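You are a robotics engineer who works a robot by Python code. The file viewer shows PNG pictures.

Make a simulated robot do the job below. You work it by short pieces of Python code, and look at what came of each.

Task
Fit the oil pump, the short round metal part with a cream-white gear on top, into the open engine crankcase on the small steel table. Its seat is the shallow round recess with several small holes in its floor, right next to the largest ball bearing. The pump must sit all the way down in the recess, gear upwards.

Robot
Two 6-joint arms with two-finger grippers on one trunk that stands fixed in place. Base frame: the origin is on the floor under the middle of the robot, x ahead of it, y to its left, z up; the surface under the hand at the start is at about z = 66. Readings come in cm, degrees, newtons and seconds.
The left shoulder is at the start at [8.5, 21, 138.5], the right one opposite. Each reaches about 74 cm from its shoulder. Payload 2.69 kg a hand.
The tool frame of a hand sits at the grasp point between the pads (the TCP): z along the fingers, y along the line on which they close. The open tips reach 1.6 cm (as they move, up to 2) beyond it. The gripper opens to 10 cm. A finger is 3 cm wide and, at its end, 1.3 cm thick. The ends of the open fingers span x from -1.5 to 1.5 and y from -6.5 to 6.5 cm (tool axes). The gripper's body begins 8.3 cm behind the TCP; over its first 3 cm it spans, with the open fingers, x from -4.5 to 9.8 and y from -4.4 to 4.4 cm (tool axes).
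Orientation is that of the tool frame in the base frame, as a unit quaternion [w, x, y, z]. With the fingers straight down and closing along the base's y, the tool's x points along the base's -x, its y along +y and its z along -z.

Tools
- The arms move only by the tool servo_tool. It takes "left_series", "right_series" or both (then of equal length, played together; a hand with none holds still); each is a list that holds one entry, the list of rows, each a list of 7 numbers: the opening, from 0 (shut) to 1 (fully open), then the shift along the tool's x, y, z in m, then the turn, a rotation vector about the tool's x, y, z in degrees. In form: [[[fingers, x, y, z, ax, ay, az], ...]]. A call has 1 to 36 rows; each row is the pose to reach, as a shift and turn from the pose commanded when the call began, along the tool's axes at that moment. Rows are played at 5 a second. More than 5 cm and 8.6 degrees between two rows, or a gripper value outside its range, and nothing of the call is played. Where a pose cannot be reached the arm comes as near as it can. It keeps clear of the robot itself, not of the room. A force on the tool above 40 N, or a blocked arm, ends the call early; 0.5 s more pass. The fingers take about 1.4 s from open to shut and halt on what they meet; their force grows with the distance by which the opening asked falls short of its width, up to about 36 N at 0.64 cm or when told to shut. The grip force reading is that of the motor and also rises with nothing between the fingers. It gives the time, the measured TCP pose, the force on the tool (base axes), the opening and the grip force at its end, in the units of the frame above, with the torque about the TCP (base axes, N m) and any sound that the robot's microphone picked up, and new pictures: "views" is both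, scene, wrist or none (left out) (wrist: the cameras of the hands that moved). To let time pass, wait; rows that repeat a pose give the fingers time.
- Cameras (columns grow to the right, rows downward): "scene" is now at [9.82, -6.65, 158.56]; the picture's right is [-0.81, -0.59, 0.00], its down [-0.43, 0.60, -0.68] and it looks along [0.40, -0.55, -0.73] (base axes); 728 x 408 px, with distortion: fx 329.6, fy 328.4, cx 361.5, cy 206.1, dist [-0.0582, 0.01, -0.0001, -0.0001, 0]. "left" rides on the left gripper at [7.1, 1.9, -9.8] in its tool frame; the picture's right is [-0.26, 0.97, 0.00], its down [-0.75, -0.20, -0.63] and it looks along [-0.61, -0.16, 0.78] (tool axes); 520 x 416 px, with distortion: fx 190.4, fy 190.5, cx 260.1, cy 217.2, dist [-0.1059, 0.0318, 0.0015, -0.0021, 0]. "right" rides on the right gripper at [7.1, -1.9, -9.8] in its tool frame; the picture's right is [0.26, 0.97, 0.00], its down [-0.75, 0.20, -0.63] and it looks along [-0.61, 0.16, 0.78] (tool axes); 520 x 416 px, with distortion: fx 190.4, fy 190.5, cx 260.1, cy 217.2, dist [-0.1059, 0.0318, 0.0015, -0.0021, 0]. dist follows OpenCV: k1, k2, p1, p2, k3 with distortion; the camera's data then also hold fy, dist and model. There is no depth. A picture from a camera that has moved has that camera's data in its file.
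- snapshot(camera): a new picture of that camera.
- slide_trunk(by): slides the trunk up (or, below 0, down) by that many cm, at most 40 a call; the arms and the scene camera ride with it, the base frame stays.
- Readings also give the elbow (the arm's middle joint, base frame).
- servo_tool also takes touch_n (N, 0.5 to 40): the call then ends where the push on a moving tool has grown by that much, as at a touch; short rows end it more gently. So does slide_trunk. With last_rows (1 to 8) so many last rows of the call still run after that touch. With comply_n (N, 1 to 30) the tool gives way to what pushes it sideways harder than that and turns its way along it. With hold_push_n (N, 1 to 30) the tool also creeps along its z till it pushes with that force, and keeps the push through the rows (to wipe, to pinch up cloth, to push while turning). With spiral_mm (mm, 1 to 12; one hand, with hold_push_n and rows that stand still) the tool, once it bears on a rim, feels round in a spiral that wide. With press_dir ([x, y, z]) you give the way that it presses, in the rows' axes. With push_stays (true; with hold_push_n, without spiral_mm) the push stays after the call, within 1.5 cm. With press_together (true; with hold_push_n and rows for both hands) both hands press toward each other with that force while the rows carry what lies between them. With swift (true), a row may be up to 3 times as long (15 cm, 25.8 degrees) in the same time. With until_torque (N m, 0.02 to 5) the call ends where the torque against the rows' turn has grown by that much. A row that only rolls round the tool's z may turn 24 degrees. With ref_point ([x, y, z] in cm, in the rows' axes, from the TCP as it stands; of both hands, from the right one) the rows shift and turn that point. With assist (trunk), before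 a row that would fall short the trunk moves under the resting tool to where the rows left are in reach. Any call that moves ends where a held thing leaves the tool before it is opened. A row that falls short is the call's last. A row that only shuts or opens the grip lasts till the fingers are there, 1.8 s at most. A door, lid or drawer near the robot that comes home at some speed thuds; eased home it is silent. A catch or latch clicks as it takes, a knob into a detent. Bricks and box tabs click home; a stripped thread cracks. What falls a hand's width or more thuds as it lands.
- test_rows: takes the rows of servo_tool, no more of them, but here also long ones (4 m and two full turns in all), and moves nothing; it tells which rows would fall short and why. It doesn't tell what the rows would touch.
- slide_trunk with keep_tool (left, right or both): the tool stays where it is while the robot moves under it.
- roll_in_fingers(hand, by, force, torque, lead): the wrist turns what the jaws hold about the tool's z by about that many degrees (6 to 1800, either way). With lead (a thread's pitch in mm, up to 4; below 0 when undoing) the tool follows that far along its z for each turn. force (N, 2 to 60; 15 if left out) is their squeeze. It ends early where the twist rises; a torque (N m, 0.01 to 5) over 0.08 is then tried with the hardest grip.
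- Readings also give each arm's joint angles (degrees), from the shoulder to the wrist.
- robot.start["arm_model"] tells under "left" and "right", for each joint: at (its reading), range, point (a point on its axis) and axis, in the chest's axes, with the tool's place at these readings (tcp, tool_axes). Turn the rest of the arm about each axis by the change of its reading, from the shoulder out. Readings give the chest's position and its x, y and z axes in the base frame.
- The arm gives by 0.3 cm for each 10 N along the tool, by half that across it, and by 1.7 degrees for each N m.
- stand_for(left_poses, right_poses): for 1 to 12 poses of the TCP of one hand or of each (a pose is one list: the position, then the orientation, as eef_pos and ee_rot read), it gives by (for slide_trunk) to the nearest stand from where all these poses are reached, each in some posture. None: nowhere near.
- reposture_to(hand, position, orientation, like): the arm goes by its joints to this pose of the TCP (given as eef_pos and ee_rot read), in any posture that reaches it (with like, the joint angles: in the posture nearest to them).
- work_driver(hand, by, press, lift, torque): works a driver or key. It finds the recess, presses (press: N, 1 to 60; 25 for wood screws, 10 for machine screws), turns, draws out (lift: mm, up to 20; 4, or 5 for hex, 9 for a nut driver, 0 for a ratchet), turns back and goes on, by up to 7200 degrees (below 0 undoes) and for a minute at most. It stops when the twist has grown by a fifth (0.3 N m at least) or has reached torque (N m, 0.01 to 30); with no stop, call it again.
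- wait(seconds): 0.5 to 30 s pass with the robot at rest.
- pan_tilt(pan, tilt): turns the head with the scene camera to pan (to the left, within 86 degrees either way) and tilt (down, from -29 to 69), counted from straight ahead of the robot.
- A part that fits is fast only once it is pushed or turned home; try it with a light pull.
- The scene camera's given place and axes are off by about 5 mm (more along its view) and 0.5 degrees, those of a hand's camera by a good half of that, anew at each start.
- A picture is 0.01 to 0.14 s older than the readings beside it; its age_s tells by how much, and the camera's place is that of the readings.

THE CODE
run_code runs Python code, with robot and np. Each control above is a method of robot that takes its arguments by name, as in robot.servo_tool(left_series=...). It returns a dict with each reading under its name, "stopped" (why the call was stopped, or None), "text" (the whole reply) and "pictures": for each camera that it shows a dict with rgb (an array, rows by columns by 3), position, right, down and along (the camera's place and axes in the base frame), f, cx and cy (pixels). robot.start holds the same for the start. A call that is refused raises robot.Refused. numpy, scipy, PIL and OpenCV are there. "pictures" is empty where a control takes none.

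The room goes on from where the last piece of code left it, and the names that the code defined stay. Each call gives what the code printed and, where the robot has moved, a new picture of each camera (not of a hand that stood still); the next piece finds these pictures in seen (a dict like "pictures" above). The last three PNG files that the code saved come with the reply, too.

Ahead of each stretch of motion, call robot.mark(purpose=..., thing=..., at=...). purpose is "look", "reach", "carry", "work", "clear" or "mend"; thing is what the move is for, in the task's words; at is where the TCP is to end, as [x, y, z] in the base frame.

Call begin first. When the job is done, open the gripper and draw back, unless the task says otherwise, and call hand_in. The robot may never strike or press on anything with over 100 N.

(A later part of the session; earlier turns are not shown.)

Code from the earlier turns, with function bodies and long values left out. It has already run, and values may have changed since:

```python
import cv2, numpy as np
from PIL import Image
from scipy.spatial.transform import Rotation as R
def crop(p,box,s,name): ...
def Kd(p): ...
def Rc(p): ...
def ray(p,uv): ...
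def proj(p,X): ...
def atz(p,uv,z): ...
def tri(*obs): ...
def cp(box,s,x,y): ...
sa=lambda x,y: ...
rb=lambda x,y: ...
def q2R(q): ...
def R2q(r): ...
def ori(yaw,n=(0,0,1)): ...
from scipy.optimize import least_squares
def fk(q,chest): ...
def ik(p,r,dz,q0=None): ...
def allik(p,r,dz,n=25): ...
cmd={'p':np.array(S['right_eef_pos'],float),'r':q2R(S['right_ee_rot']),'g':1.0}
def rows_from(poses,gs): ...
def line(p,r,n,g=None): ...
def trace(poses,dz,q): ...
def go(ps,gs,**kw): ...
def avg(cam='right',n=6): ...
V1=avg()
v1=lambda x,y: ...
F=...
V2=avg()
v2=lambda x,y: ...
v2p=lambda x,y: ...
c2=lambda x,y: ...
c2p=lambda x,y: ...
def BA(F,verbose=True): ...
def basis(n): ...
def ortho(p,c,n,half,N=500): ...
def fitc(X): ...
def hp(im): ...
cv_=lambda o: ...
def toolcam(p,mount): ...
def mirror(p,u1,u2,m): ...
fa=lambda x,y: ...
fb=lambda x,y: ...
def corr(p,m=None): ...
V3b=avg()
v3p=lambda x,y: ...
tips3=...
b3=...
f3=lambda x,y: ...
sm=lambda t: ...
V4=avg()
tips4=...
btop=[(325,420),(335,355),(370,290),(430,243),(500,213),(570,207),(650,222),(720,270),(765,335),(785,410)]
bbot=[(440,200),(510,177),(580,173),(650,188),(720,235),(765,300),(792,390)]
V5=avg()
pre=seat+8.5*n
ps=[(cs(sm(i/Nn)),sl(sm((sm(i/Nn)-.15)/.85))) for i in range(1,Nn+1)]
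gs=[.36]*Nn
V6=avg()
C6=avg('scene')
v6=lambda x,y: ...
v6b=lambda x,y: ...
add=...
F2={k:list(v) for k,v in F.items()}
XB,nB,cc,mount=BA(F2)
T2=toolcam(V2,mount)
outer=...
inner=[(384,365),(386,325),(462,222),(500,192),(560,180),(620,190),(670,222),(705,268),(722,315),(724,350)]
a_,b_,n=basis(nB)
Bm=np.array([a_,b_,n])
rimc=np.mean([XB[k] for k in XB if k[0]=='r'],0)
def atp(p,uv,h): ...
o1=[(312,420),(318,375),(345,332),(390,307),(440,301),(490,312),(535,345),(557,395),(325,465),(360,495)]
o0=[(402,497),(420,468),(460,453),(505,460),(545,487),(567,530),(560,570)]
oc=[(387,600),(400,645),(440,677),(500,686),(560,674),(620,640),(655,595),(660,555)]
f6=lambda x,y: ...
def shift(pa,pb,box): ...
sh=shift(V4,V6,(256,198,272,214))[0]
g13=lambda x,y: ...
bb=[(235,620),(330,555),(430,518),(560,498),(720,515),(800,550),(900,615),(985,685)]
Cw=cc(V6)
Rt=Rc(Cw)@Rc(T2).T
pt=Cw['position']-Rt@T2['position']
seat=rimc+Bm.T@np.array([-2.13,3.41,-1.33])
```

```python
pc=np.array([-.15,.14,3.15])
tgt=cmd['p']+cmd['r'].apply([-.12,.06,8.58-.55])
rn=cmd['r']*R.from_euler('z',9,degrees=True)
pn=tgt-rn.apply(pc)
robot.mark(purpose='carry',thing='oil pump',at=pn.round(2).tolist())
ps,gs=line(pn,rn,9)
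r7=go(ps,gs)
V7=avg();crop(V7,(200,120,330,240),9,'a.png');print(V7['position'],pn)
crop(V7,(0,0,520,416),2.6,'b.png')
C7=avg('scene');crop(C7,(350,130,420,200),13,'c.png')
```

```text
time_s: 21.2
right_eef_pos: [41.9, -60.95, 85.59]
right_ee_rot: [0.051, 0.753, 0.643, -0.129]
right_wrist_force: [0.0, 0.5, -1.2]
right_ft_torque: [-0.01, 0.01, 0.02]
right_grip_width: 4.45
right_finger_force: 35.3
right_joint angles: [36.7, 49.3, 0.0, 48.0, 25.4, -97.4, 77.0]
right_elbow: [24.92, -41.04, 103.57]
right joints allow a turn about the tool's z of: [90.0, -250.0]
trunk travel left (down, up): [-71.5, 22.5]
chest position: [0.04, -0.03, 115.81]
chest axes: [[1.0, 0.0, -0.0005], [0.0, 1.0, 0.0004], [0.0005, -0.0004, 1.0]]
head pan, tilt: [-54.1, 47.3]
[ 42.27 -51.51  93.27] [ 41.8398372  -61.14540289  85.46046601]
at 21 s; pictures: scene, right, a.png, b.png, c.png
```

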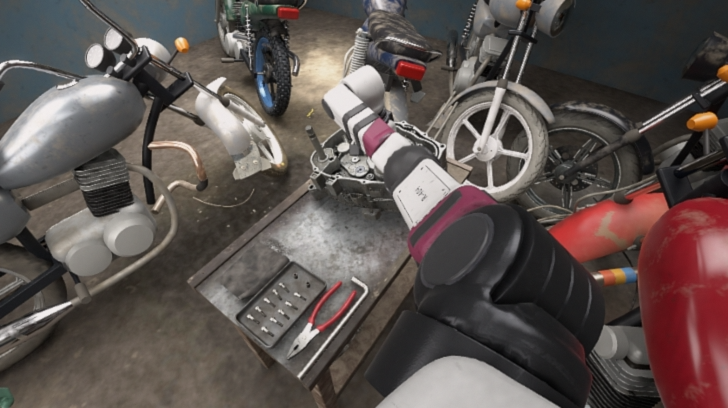

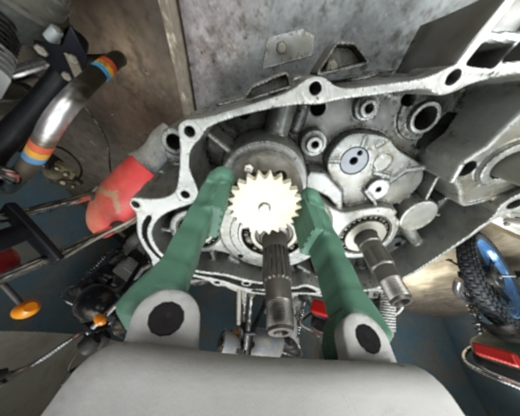

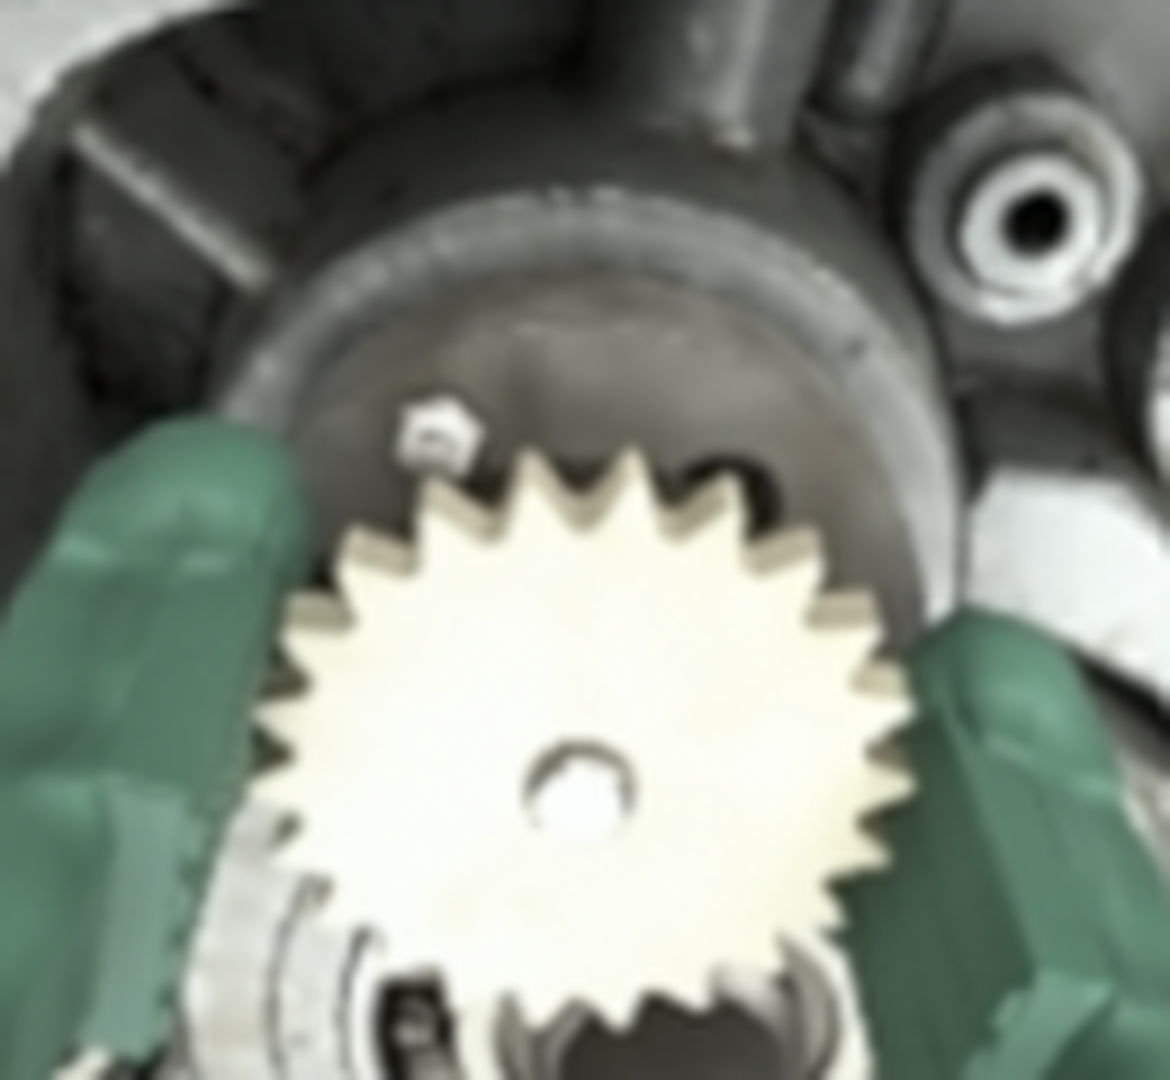

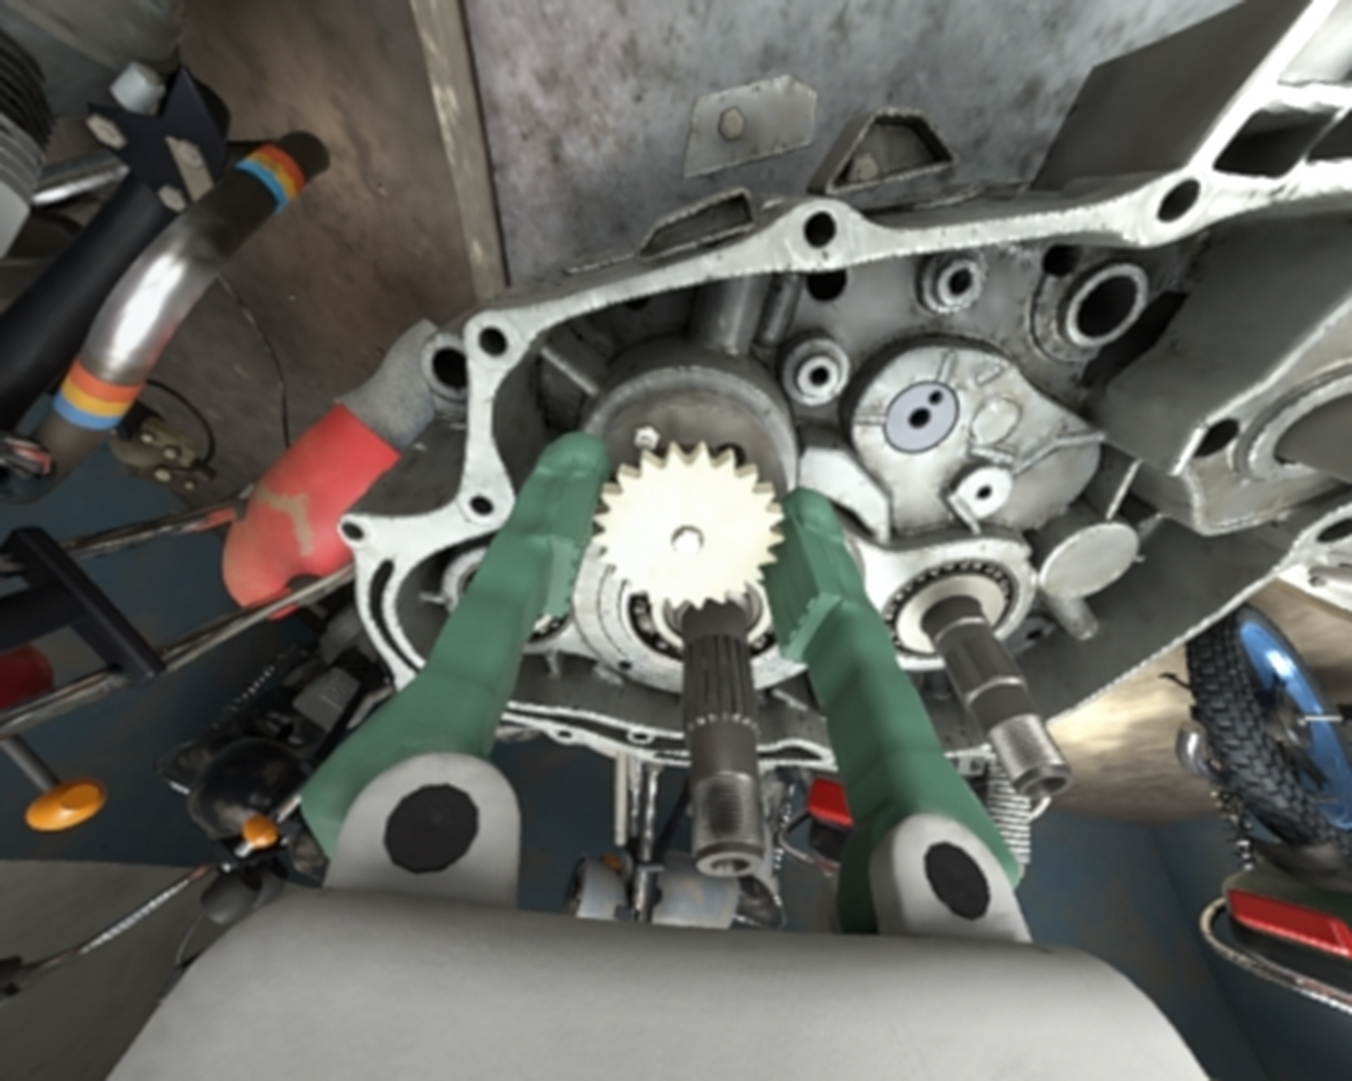

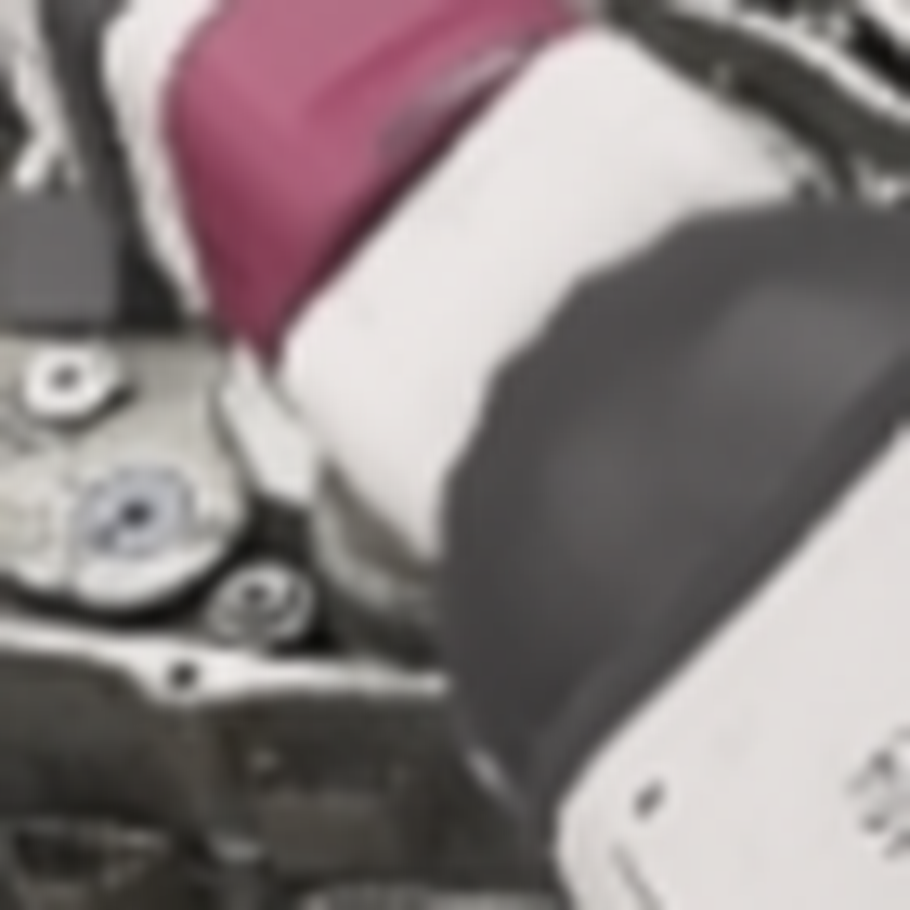

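```python
v7=lambda x,y:(V7,cp((200,120),9,x,y));v7b=lambda x,y:(V7,cp((0,0),2.6,x,y))
add={'r1':v7b(492,341),'r2':v7b(481,506),'r3':v7b(820,229),'r4':v7b(1180,201),'r10':v7b(353,532),'r8':v7b(566,735),'blue':v7b(920,416),'w':v7b(984,492),'b1':v7(1036,220),'b2':v7b(626,665),'crank':v7b(729,863),'main':v7b(1044,778)}
F3={k:list(v) for k,v in F2.items()}
for k,o in add.items():F3[k].append(o)
XB,nB,cc,mount=BA(F3,False);print(mount.round(2))
T2=toolcam(V2,mount)
a_,b_,n=basis(nB);Bm=np.array([a_,b_,n]);rimc=np.mean([XB[k] for k in XB if k[0]=='r'],0)
Cw=cc(V7);Rt=Rc(Cw)@Rc(T2).T;pt=Cw['position']-Rt@T2['position']
print('tcp by camera',pt.round(2),'cmd',cmd['p'].round(2),np.degrees((R.from_matrix(Rt).inv()*cmd['r']).as_rotvec()).round(2),'n in tool',(Rt.T@n).round(4))
out7=[(222,405),(270,335),(340,270),(420,222),(500,196),(600,186),(700,203),(800,250),(880,320),(935,410),(960,500),(957,590)]
for h in (-1.2,-1.35,-1.5):
    c6,rr=fitc(np.array([atp(cc(V6),v6(*t)[1],h) for t in outer]));c7=fitc(np.array([atp(cc(V7),v7(*t)[1],h) for t in out7]))
    print(h,c6,rr,c7,'in tool',(Rt.T@(rimc+Bm.T@np.r_[c6,h]-pt)).round(2),(Rt.T@(rimc+Bm.T@np.r_[c7[0],h]-pt)).round(2))
for z in (.3,.45,.6): print('gear',z,fitc(np.array([atz(T2,np.array(f3(*t))+sh,z) for t in tips4])))
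for z in (2,2.2,2.4): print('top',z,fitc(np.array([atz(T2,np.array(f3(*t))+sh*.88,z) for t in btop])))
for z in (2.9,3.1,3.3):
    X=np.array([atz(T2,g13(*t),z) for t in bb]);print('bot',z,fitc(X),np.hypot(X[:,0]+.15,X[:,1]-.14).round(2))
```

```text
n [0.12871582 0.23949272 0.96232815] [-0.04  0.02 -0.05 -0.02  0.1  -0.1   0.06  0.07  0.01 -0.01 -0.03]
{'h1': -1.55, 'h2': -1.64, 'h3': -1.26, 'h4': -1.29, 'h5': -1.75, 'crank': 7.46, 'main': 5.18, 'pump': -9.08, 'blue': -3.15, 'w': -2.56, 'lug': -7.49, 'bal': 2.43, 'b1': -2.76, 'b2': -1.8}
[ 0.13  0.06 -0.03 -0.16  0.29  0.   -0.16  0.05  0.09 -0.07 -0.22 -0.12]
tcp by camera [ 41.82 -60.96  85.58] cmd [ 41.84 -61.15  85.46] [ 0.17  0.16 -0.11] n in tool [-0.0042  0.0019 -1.    ]
-1.2 [-2.15  3.47] 3.49 (array([-2.12,  3.58]), 3.36) in tool [-0.23  0.11  3.65] [-0.11  0.12  3.65]
-1.35 [-2.14  3.42] 3.52 (array([-2.11,  3.5 ]), 3.4) in tool [-0.27  0.13  3.8 ] [-0.19  0.14  3.8 ]
-1.5 [-2.12  3.36] 3.55 (array([-2.09,  3.42]), 3.44) in tool [-0.33  0.15  3.95] [-0.27  0.17  3.95]
gear 0.3 (array([-0.05,  0.09]), 2.46)
gear 0.45 (array([-0.15,  0.12]), 2.49)
gear 0.6 (array([-0.26,  0.15]), 2.53)
top 2 (array([0.05, 0.02]), 2.74)
top 2.2 (array([-0.07,  0.05]), 2.78)
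top 2.4 (array([-0.19,  0.09]), 2.83)
bot 2.9 (array([-0.05,  0.07]), 2.88) [2.99 3.01 3.   3.   3.   2.95 2.91 2.95]
bot 3.1 (array([-0.16,  0.1 ]), 2.93) [2.94 2.95 2.94 2.93 2.93 2.89 2.86 2.92]
bot 3.3 (array([-0.27,  0.13]), 2.97) [2.9  2.89 2.87 2.86 2.86 2.83 2.82 2.89]
at 21 s; pictures: none, as the robot has not moved
```

```python
pA=cmd['p'].copy();rA=cmd['r']
ps=[(pA+rA.apply([-.13*min(1,i/2),.03*min(1,i/2),.1*i]),rA) for i in range(1,16)]
robot.mark(purpose='carry',thing='oil pump',at=(pA+rA.apply([-.13,.03,1.05])).round(2).tolist())
r8=go(ps,[.36]*15,touch_n=5)
V8=avg();crop(V8,(200,120,330,240),9,'a.png')
def track(pa,pb,uv,guess,w=7):
    x0,y0=int(round(uv[0]))-w,int(round(uv[1]))-w
    A=pa['rgb'][y0:y0+2*w+1,x0:x0+2*w+1].astype(np.float32).mean(2);Bi=pb['rgb'].astype(np.float32).mean(2)
    W=np.array([[1,0,x0+guess[0]-uv[0]],[0,1,y0+guess[1]-uv[1]]],np.float32)
    c,W=cv2.findTransformECC(A,Bi,W,cv2.MOTION_TRANSLATION,(3,200,1e-6),None,1)
    c,W=cv2.findTransformECC(A,Bi,W,cv2.MOTION_AFFINE,(3,200,1e-6),None,1)
    return W@np.array([uv[0]-x0,uv[1]-y0,1]),c
seat=rimc+Bm.T@np.array([-2.13,3.44,-1.35])
C7w=cc(V7)
def locate(V):
    p=corr(V);Xs=[];U=[]
    for k in('r1','r2','r3','r4','r10','blue','w','b1','b2','r8'):
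        try:u,c=track(V7,V,proj(C7w,XB[k])[0],proj(p,XB[k])[0])
        except cv2.error: continue
        if c>.9:Xs.append(XB[k]);U.append(u)
    def cam(x):
        q=dict(p);q['position']=p['position']+x[:3];q['right'],q['down'],q['along']=(Rc(p)@R.from_rotvec(np.radians(x[3:])).as_matrix()).T;return q
    s=least_squares(lambda x:np.r_[(proj(cam(x),Xs)-U).ravel()/.15,x/.3],np.zeros(6),loss='soft_l1');q=cam(s.x)
    Rt=Rc(q)@Rc(T2).T;pt=q['position']-Rt@T2['position']
    print(len(U),'pts rms',round(float(np.sqrt(np.mean(s.fun[:-6]**2))*.15),2),'tcp',pt.round(2),'seat in tool',(Rt.T@(seat-pt)).round(2),'n',(Rt.T@n).round(3));return q
locate(V7);q8=locate(V8);print(shift(V7,V8,(256,198,272,214)),shift(V7,V8,(242,162,256,174)))
```

```text
time_s: 23.8
right_eef_pos: [41.85, -61.14, 84.91]
right_ee_rot: [0.051, 0.753, 0.643, -0.129]
right_wrist_force: [0.5, 0.8, 0.1]
right_ft_torque: [-0.01, -0.04, -0.01]
right_grip_width: 4.45
right_finger_force: 34.8
right_joint angles: [37.3, 49.0, 0.0, 45.3, 25.0, -95.4, 76.1]
right_elbow: [25.15, -40.96, 103.8]
right joints allow a turn about the tool's z of: [90.0, -240.0]
trunk travel left (down, up): [-71.6, 22.4]
chest position: [0.02, 0.03, 115.81]
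chest axes: [[1.0, 0.0001, -0.0003], [-0.0001, 1.0, -0.0002], [0.0003, 0.0002, 1.0]]
head pan, tilt: [-54.1, 47.3]
stopped in row 11 (right hand): the force on the tool changed by as much as was asked; the commanded pose now lies on the row's line, as far along as the tool got
10 pts rms 0.01 tcp [ 41.82 -60.96  85.58] seat in tool [-0.25  0.13  3.8 ] n [-0.004  0.002 -1.   ]
10 pts rms 0.03 tcp [ 41.7  -61.28  85.01] seat in tool [-0.09  0.15  3.16] n [-0.004  0.002 -1.   ]
(array([0.09, 0.12]), 0.994) (array([-0.01,  0.08]), 0.995)
at 24 s; pictures: scene, right, a.png
```

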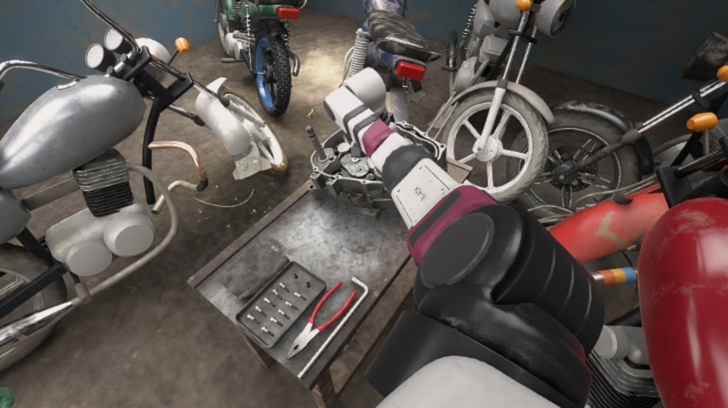

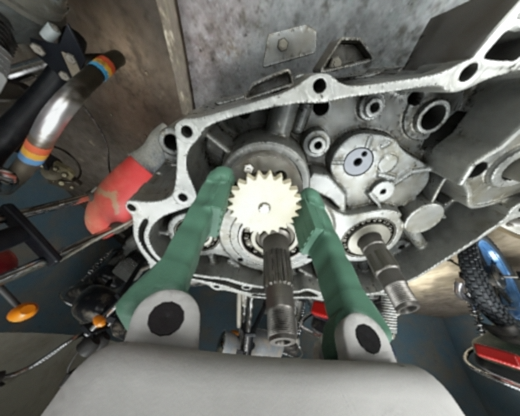

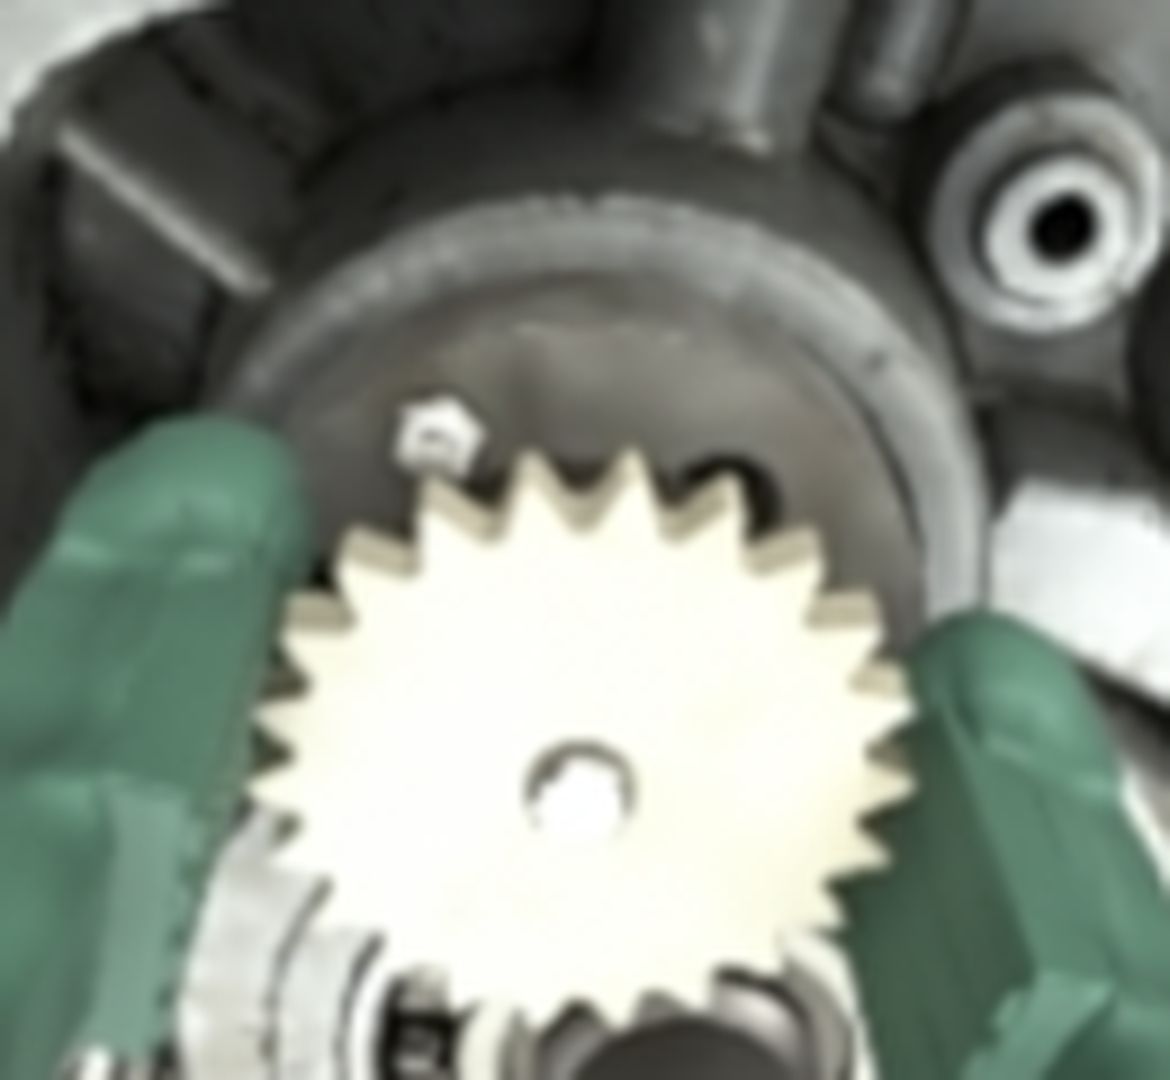

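```python
robot.mark(purpose='work',thing='oil pump',at=(cmd['p']-.4*n).round(2).tolist())
def still(k,g=.36,**kw):
    r=robot.servo_tool(right_series=[[[g,0,0,0,0,0,0]]*k],**kw)
    cmd.update(p=np.array(r['right_eef_pos'],float),r=q2R(r['right_ee_rot']),g=g)
    print('\n'.join(l for l in r['text'].split('\n') if not l.startswith(('left','chest','head','trunk'))));return r
def wrench(r):
    Ri=q2R(r['right_ee_rot']).inv();f=Ri.apply(np.array(r.get('right_mean force',r['right_wrist_force']))+[0,0,1.5]);t=Ri.apply(r['right_ft_torque']);print('tool F',f.round(2),'T',t.round(3))
r9=still(6,hold_push_n=6);wrench(r9)
V9=avg();crop(V9,(200,120,330,240),9,'a.png');locate(V9);print(shift(V7,V9,(256,198,272,214)),shift(V7,V9,(242,162,256,174)))
```

```text
time_s: 25.3
right_eef_pos: [41.83, -61.14, 84.9]
right_ee_rot: [0.051, 0.753, 0.643, -0.129]
right_wrist_force: [0.8, 1.3, 3.4]
right_mean force: [1.01, 1.06, 3.08]
right_ft_torque: [-0.01, 0.03, 0.0]
right_grip_width: 4.45
right_finger_force: 35.1
right_joint angles: [37.4, 49.0, 0.0, 45.1, 24.9, -95.2, 76.0]
right_elbow: [25.22, -40.9, 103.63]
right joints allow a turn about the tool's z of: [90.0, -240.0]
tool F [-0.04  0.41 -4.79] T [ 0.027 -0.015 -0.006]
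10 pts rms 0.04 tcp [ 41.68 -61.28  85.01] seat in tool [-0.08  0.17  3.16] n [-0.005  0.002 -1.   ]
(array([0.08, 0.15]), 0.993) (array([-0.01,  0.08]), 0.994)
at 25 s; pictures: scene, a.png
```

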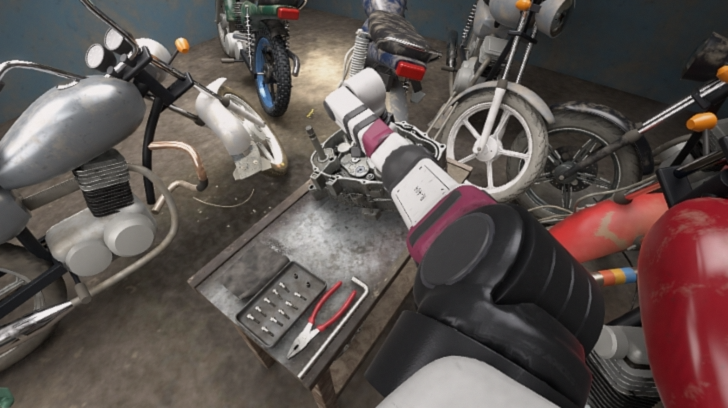

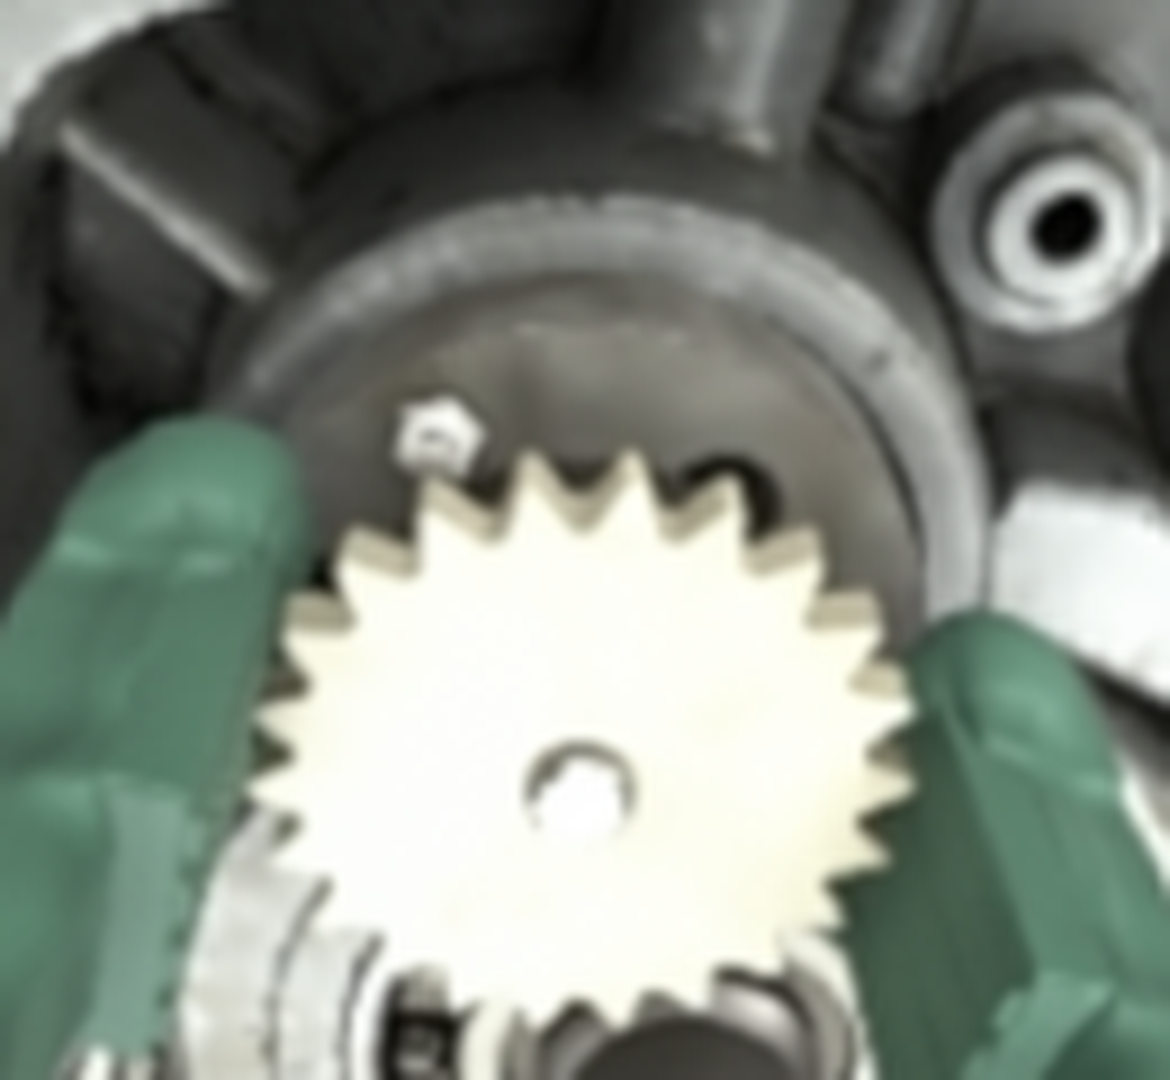

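```python
c0=np.array([44.,-42.5,66.25]);half=10;Np=400;res=2*half/Np
vs={'V1':V1,'V2':V2,'V3':V3b,'V4':V4,'V6':V6,'V7':V7}
O={k:ortho(corr(p),c0,[0,0,1],half,Np) for k,p in vs.items()}
H={k:hp(o) for k,o in O.items()}
F4={k:list(v) for k,v in F3.items()};cnt={k:0 for k in vs}
w=20;m=10
for iy in range(32,Np-32,28):
  for ix in range(32,Np-32,28):
    t=H['V2'][iy-w:iy+w+1,ix-w:ix+w+1];obs=[]
    for k,p in vs.items():
        if k=='V1': continue
        r=cv2.matchTemplate(H[k][iy-w-m:iy+w+m+1,ix-w-m:ix+w+m+1],t,cv2.TM_CCOEFF_NORMED)
        _,mx,_,(x,y)=cv2.minMaxLoc(r)
        if mx<.85 or x in(0,2*m) or y in(0,2*m):continue
        dx=x-m+.5*(r[y,x-1]-r[y,x+1])/(r[y,x-1]-2*mx+r[y,x+1]);dy=y-m+.5*(r[y-1,x]-r[y+1,x])/(r[y-1,x]-2*mx+r[y+1,x])
        X=c0+[(ix+dx+.5)*res-half,-((iy+dy+.5)*res-half),0]
        obs.append((k,p,tuple(proj(corr(p),X)[0])))
    if len(obs)>=3 and any(o[0] in('V3','V4') for o in obs):
        F4[f't{ix}_{iy}']=[o[1:] for o in obs]
        for o in obs:cnt[o[0]]+=1
print(cnt)
G3=np.array([atz(corr(V3b),v3p(*t),68.7) for t in tips3])
for i,t in enumerate(tips4):
    X=atz(corr(V4),f3(*t),68.7);j=np.argmin(np.linalg.norm(G3-X,axis=1));F4[f'g{i}']=[(V4,f3(*t)),(V3b,v3p(*tips3[j]))]
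import io,contextlib
with contextlib.redirect_stdout(io.StringIO()): X4,n4,cc4,m4=BA(F4,False)
Tz=np.array([X4[k] for k in X4 if k[0]=='t']);Gz=np.array([X4[k] for k in X4 if k[0]=='g'])
print('mount',m4.round(2));print('table',np.median(Tz[:,2]).round(2),Tz[:,2].std().round(2),'gear',Gz[:,2].mean().round(2),Gz[:,2].std().round(2),fitc(Gz),'cam4',cc4(V4)['position'].round(2),'T2',T2['position'].round(2))
zt=np.median(Tz[:,2])
for dz in (0,.1,.3): print('bot',dz,fitc(np.array([atz(cc4(V4),f3(*t),zt+dz) for t in bbot])),np.linalg.norm(np.array([atz(cc4(V4),f3(*t),zt+dz) for t in bbot])[:,:2]-fitc(Gz)[0],axis=1).round(2))
for dz in (.6,.8,1,1.2): print('top',dz,fitc(np.array([atz(cc4(V4),f3(*t),zt+dz) for t in btop])),fitc(np.array([atz(cc4(V3b),v3p(*t),zt+dz) for t in b3])))
print('scale',np.linalg.norm(X4['r1']-X4['r4'])/np.linalg.norm(XB['r1']-XB['r4']))
def crop2(p,box,s,name,lo_=20,hi_=170):
    q=dict(p);q['rgb']=((p['rgb'].astype(float)-lo_)*255/(hi_-lo_)).clip(0,255).astype(np.uint8);crop(q,box,s,name)
crop2(V5,(215,135,315,205),13,'a.png');crop2(V9,(215,135,315,205),13,'b.png');crop2(V3b,(270,75,380,175),10,'c.png')
```

```text
{'V1': 0, 'V2': 28, 'V3': 28, 'V4': 28, 'V6': 0, 'V7': 0}
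mount [ 0.15  0.05 -0.02 -0.18  0.27 -0.05 -0.16  0.05  0.1  -0.04 -0.19 -0.18]
table 66.27 0.02 gear 69.08 0.04 (array([ 46.79, -37.74]), 2.41) cam4 [ 44.82 -30.87  79.1 ] T2 [ 6.96 -2.03 -9.76]
bot 0 (array([ 46.8 , -37.98]), 3.03) [2.82 2.8  2.8  2.82 2.8  2.81 3.  ]
bot 0.1 (array([ 46.79, -37.93]), 3.0) [2.85 2.83 2.84 2.85 2.82 2.81 2.98]
bot 0.3 (array([ 46.76, -37.82]), 2.96) [2.91 2.9  2.9  2.91 2.86 2.82 2.93]
top 0.6 (array([ 46.82, -37.97]), 2.83) (array([ 46.94, -37.76]), 2.84)
top 0.8 (array([ 46.79, -37.85]), 2.79) (array([ 46.86, -37.73]), 2.8)
top 1 (array([ 46.75, -37.74]), 2.74) (array([ 46.78, -37.69]), 2.75)
top 1.2 (array([ 46.72, -37.62]), 2.69) (array([ 46.7 , -37.66]), 2.71)
scale 0.9997011794763813
at 25 s; pictures: a.png, b.png, c.png
```

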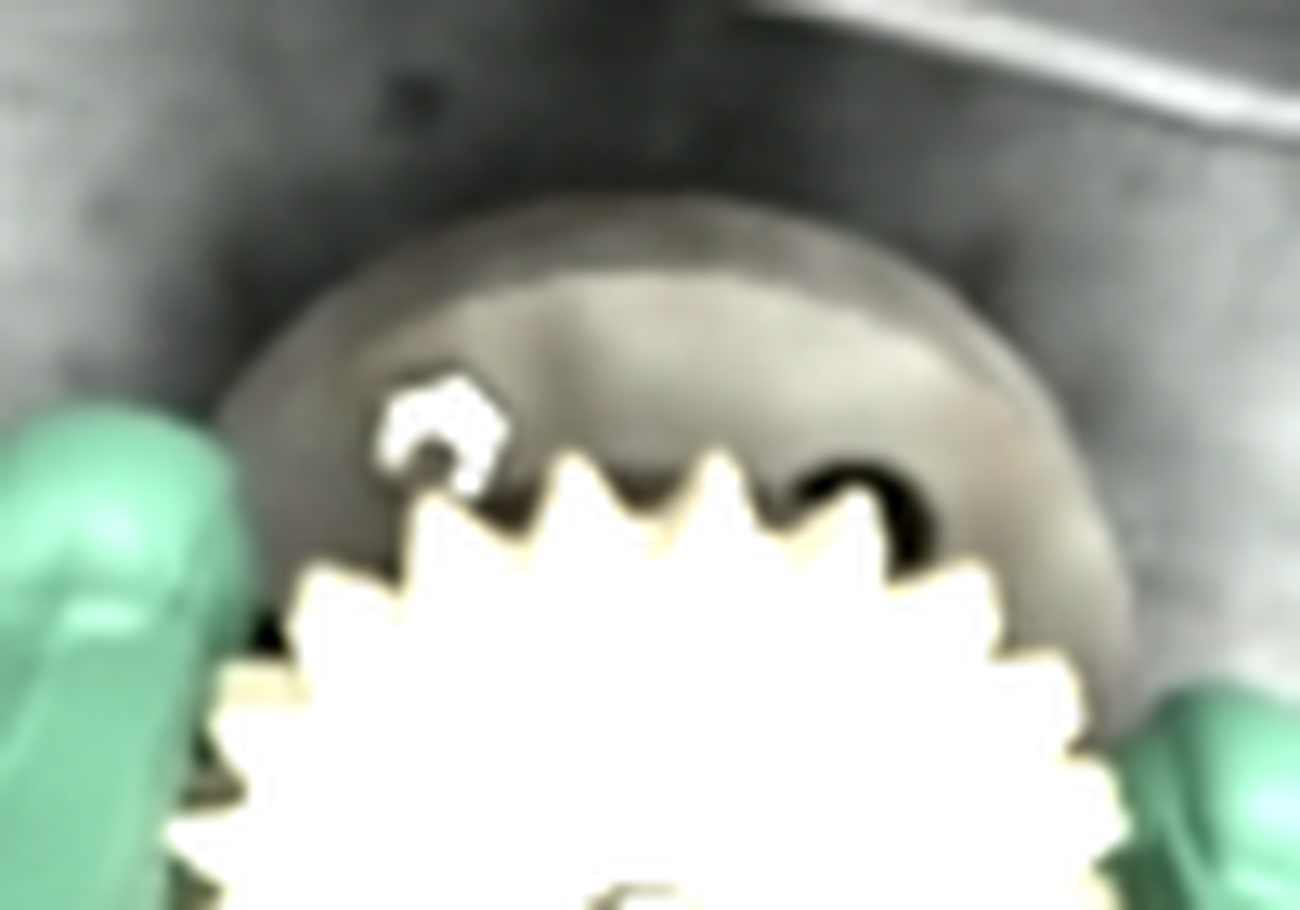

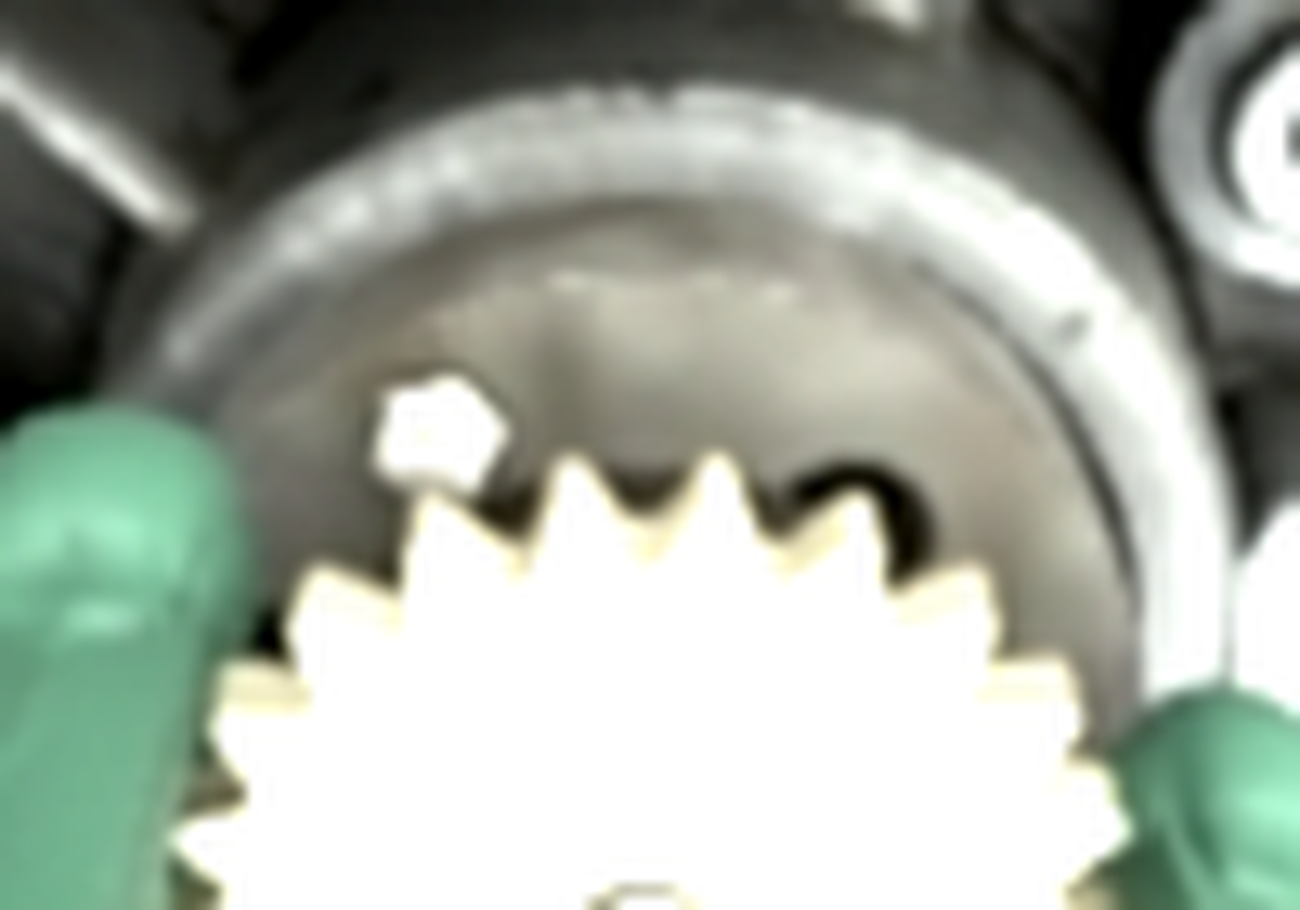

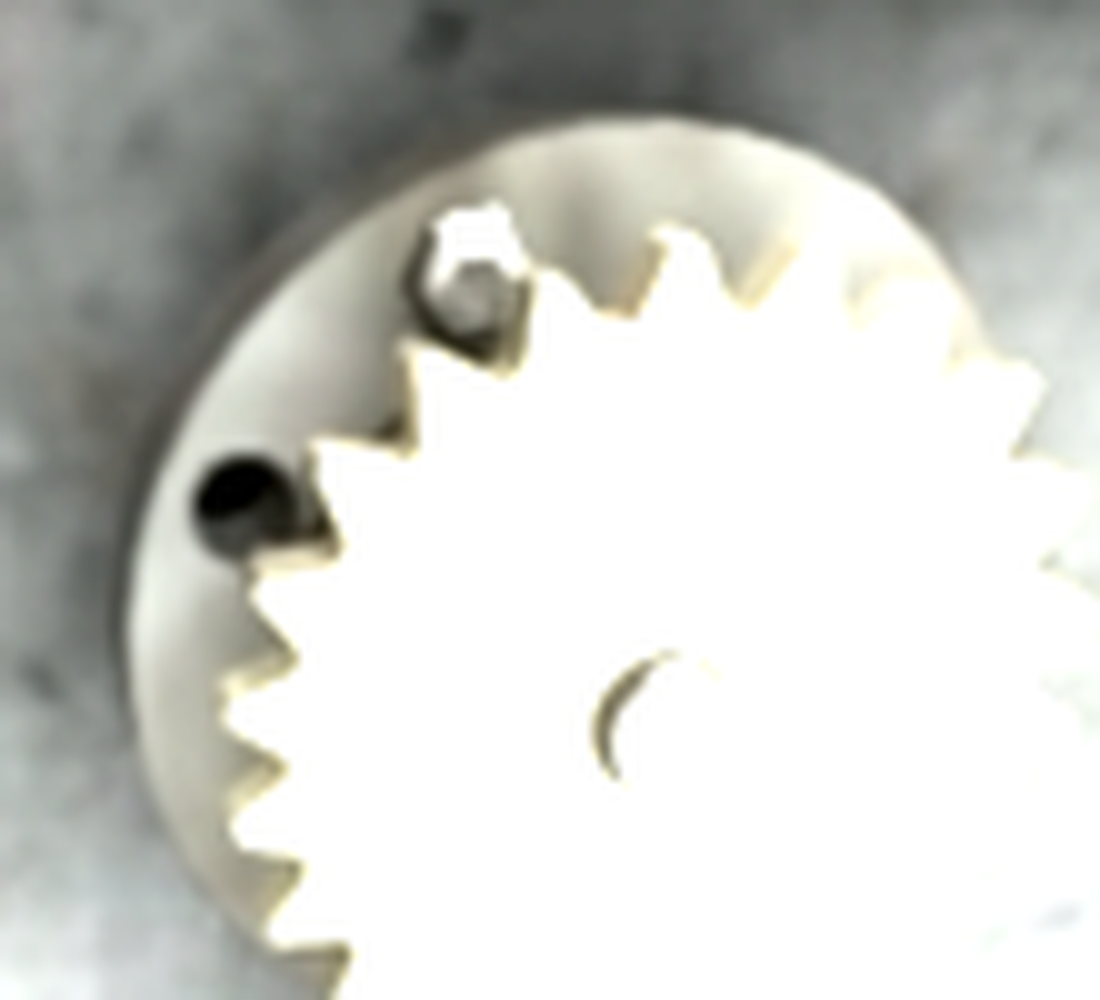

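```python
r10=still(10,hold_push_n=12,spiral_mm=2.5);wrench(r10)
V10=avg();crop2(V10,(215,135,315,205),13,'a.png');crop(V10,(200,120,330,240),9,'b.png');locate(V10);print(shift(V7,V10,(256,198,272,214)),shift(V7,V10,(242,162,256,174)))
```

```text
time_s: 42.0
right_eef_pos: [42.02, -61.0, 84.9]
right_ee_rot: [0.049, 0.745, 0.653, -0.125]
right_wrist_force: [0.0, 4.7, 5.8]
right_mean force: [1.62, 2.34, 5.95]
right_ft_torque: [-0.02, -0.09, 0.01]
right_grip_width: 4.45
right_finger_force: 34.9
right_joint angles: [39.1, 48.5, 0.0, 41.7, 24.2, -93.7, 73.7]
right_elbow: [26.15, -40.4, 104.04]
right joints allow a turn about the tool's z of: [90.0, -240.0]
the right tool went since the first touch: [0.38, 0.11, -0.11]
tool F [ 0.57  0.59 -7.93] T [-0.091 -0.008  0.014]
10 pts rms 0.04 tcp [ 42.11 -61.23  84.94] seat in tool [-0.21 -0.27  3.16] n [-0.001  0.004 -1.   ]
(array([0.09, 0.17]), 0.987) (array([-0.06,  0.12]), 0.994)
at 42 s; pictures: scene, right, a.png, b.png
```

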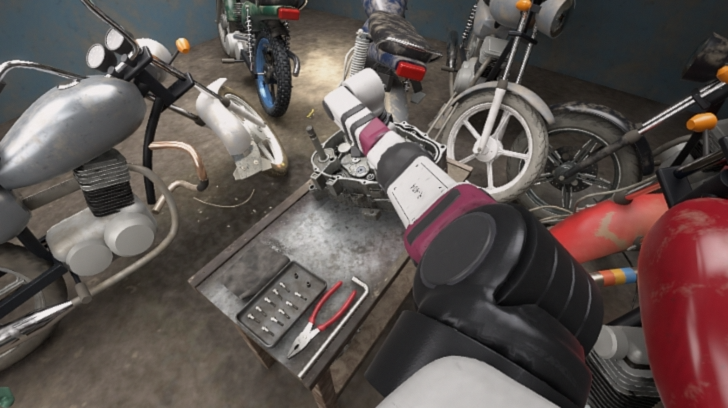

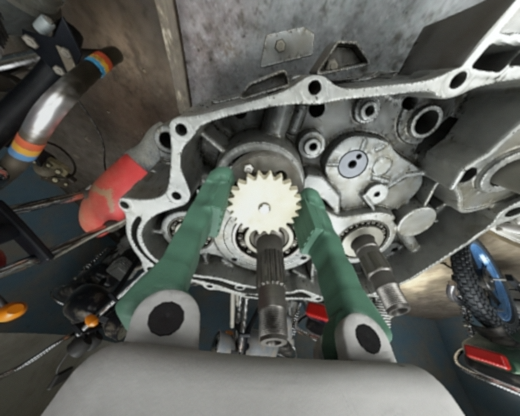

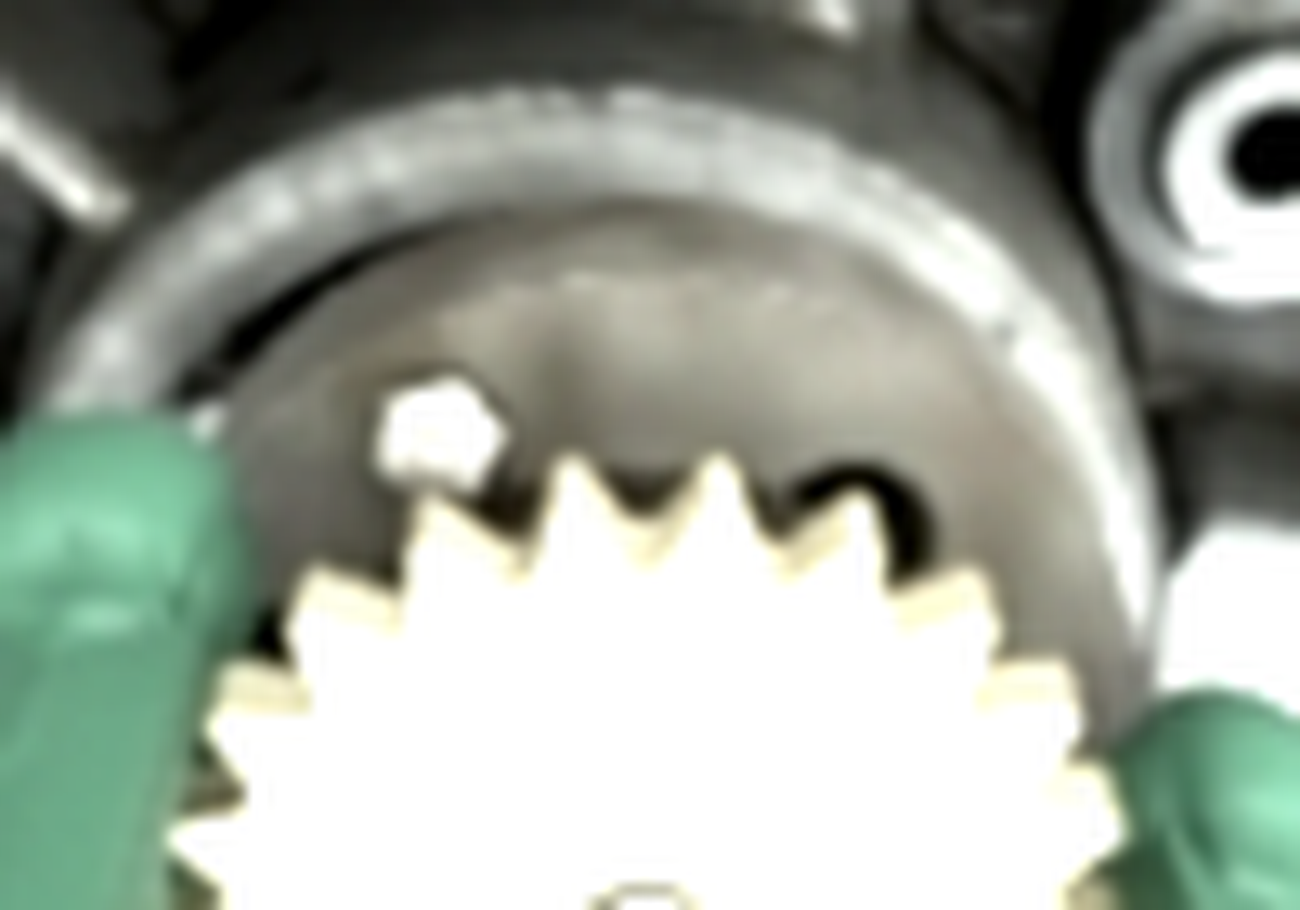

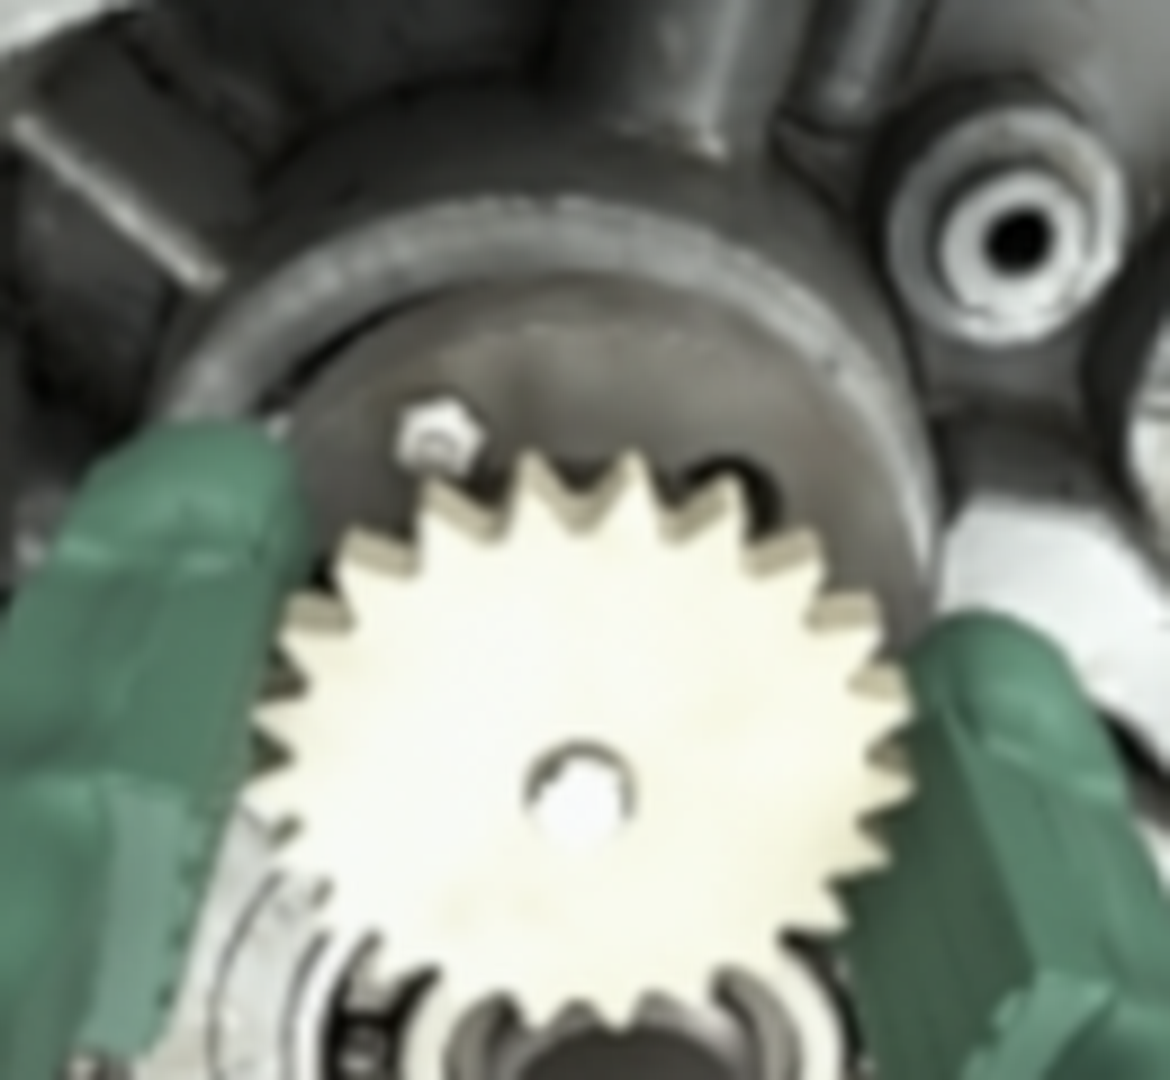

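```python
q9=locate(V9);q10=locate(V10)
ring=rimc+Bm.T@np.array([-2.14,3.45,-1.27])
def rect(q,name,lo_=10,hi_=190,half=4.2,N=1050,circ=()):
    im=ortho(q,ring,n,half,N);im=((im.astype(float)-lo_)*255/(hi_-lo_)).clip(0,255).astype(np.uint8).copy()
    for (cx,cy,r_,col) in circ:
        for a in np.radians(np.arange(0,360,5)):
            cv2.circle(im,(int(round((cx+r_*np.cos(a)+half)/2/half*N)),int(round((half-cy-r_*np.sin(a))/2/half*N))),1,col,-1)
    Image.fromarray(im).save(name)
ci=[(0,0,2.85,(255,0,0)),(0,0,3.5,(0,200,255))]
rect(cc(V6),'a.png',60,255,circ=ci);rect(q9,'b.png',circ=ci);rect(q10,'c.png',circ=ci)
```

```text
10 pts rms 0.04 tcp [ 41.68 -61.28  85.01] seat in tool [-0.08  0.17  3.16] n [-0.005  0.002 -1.   ]
10 pts rms 0.04 tcp [ 42.11 -61.23  84.94] seat in tool [-0.21 -0.27  3.16] n [-0.001  0.004 -1.   ]
at 42 s; pictures: a.png, b.png, c.png
```

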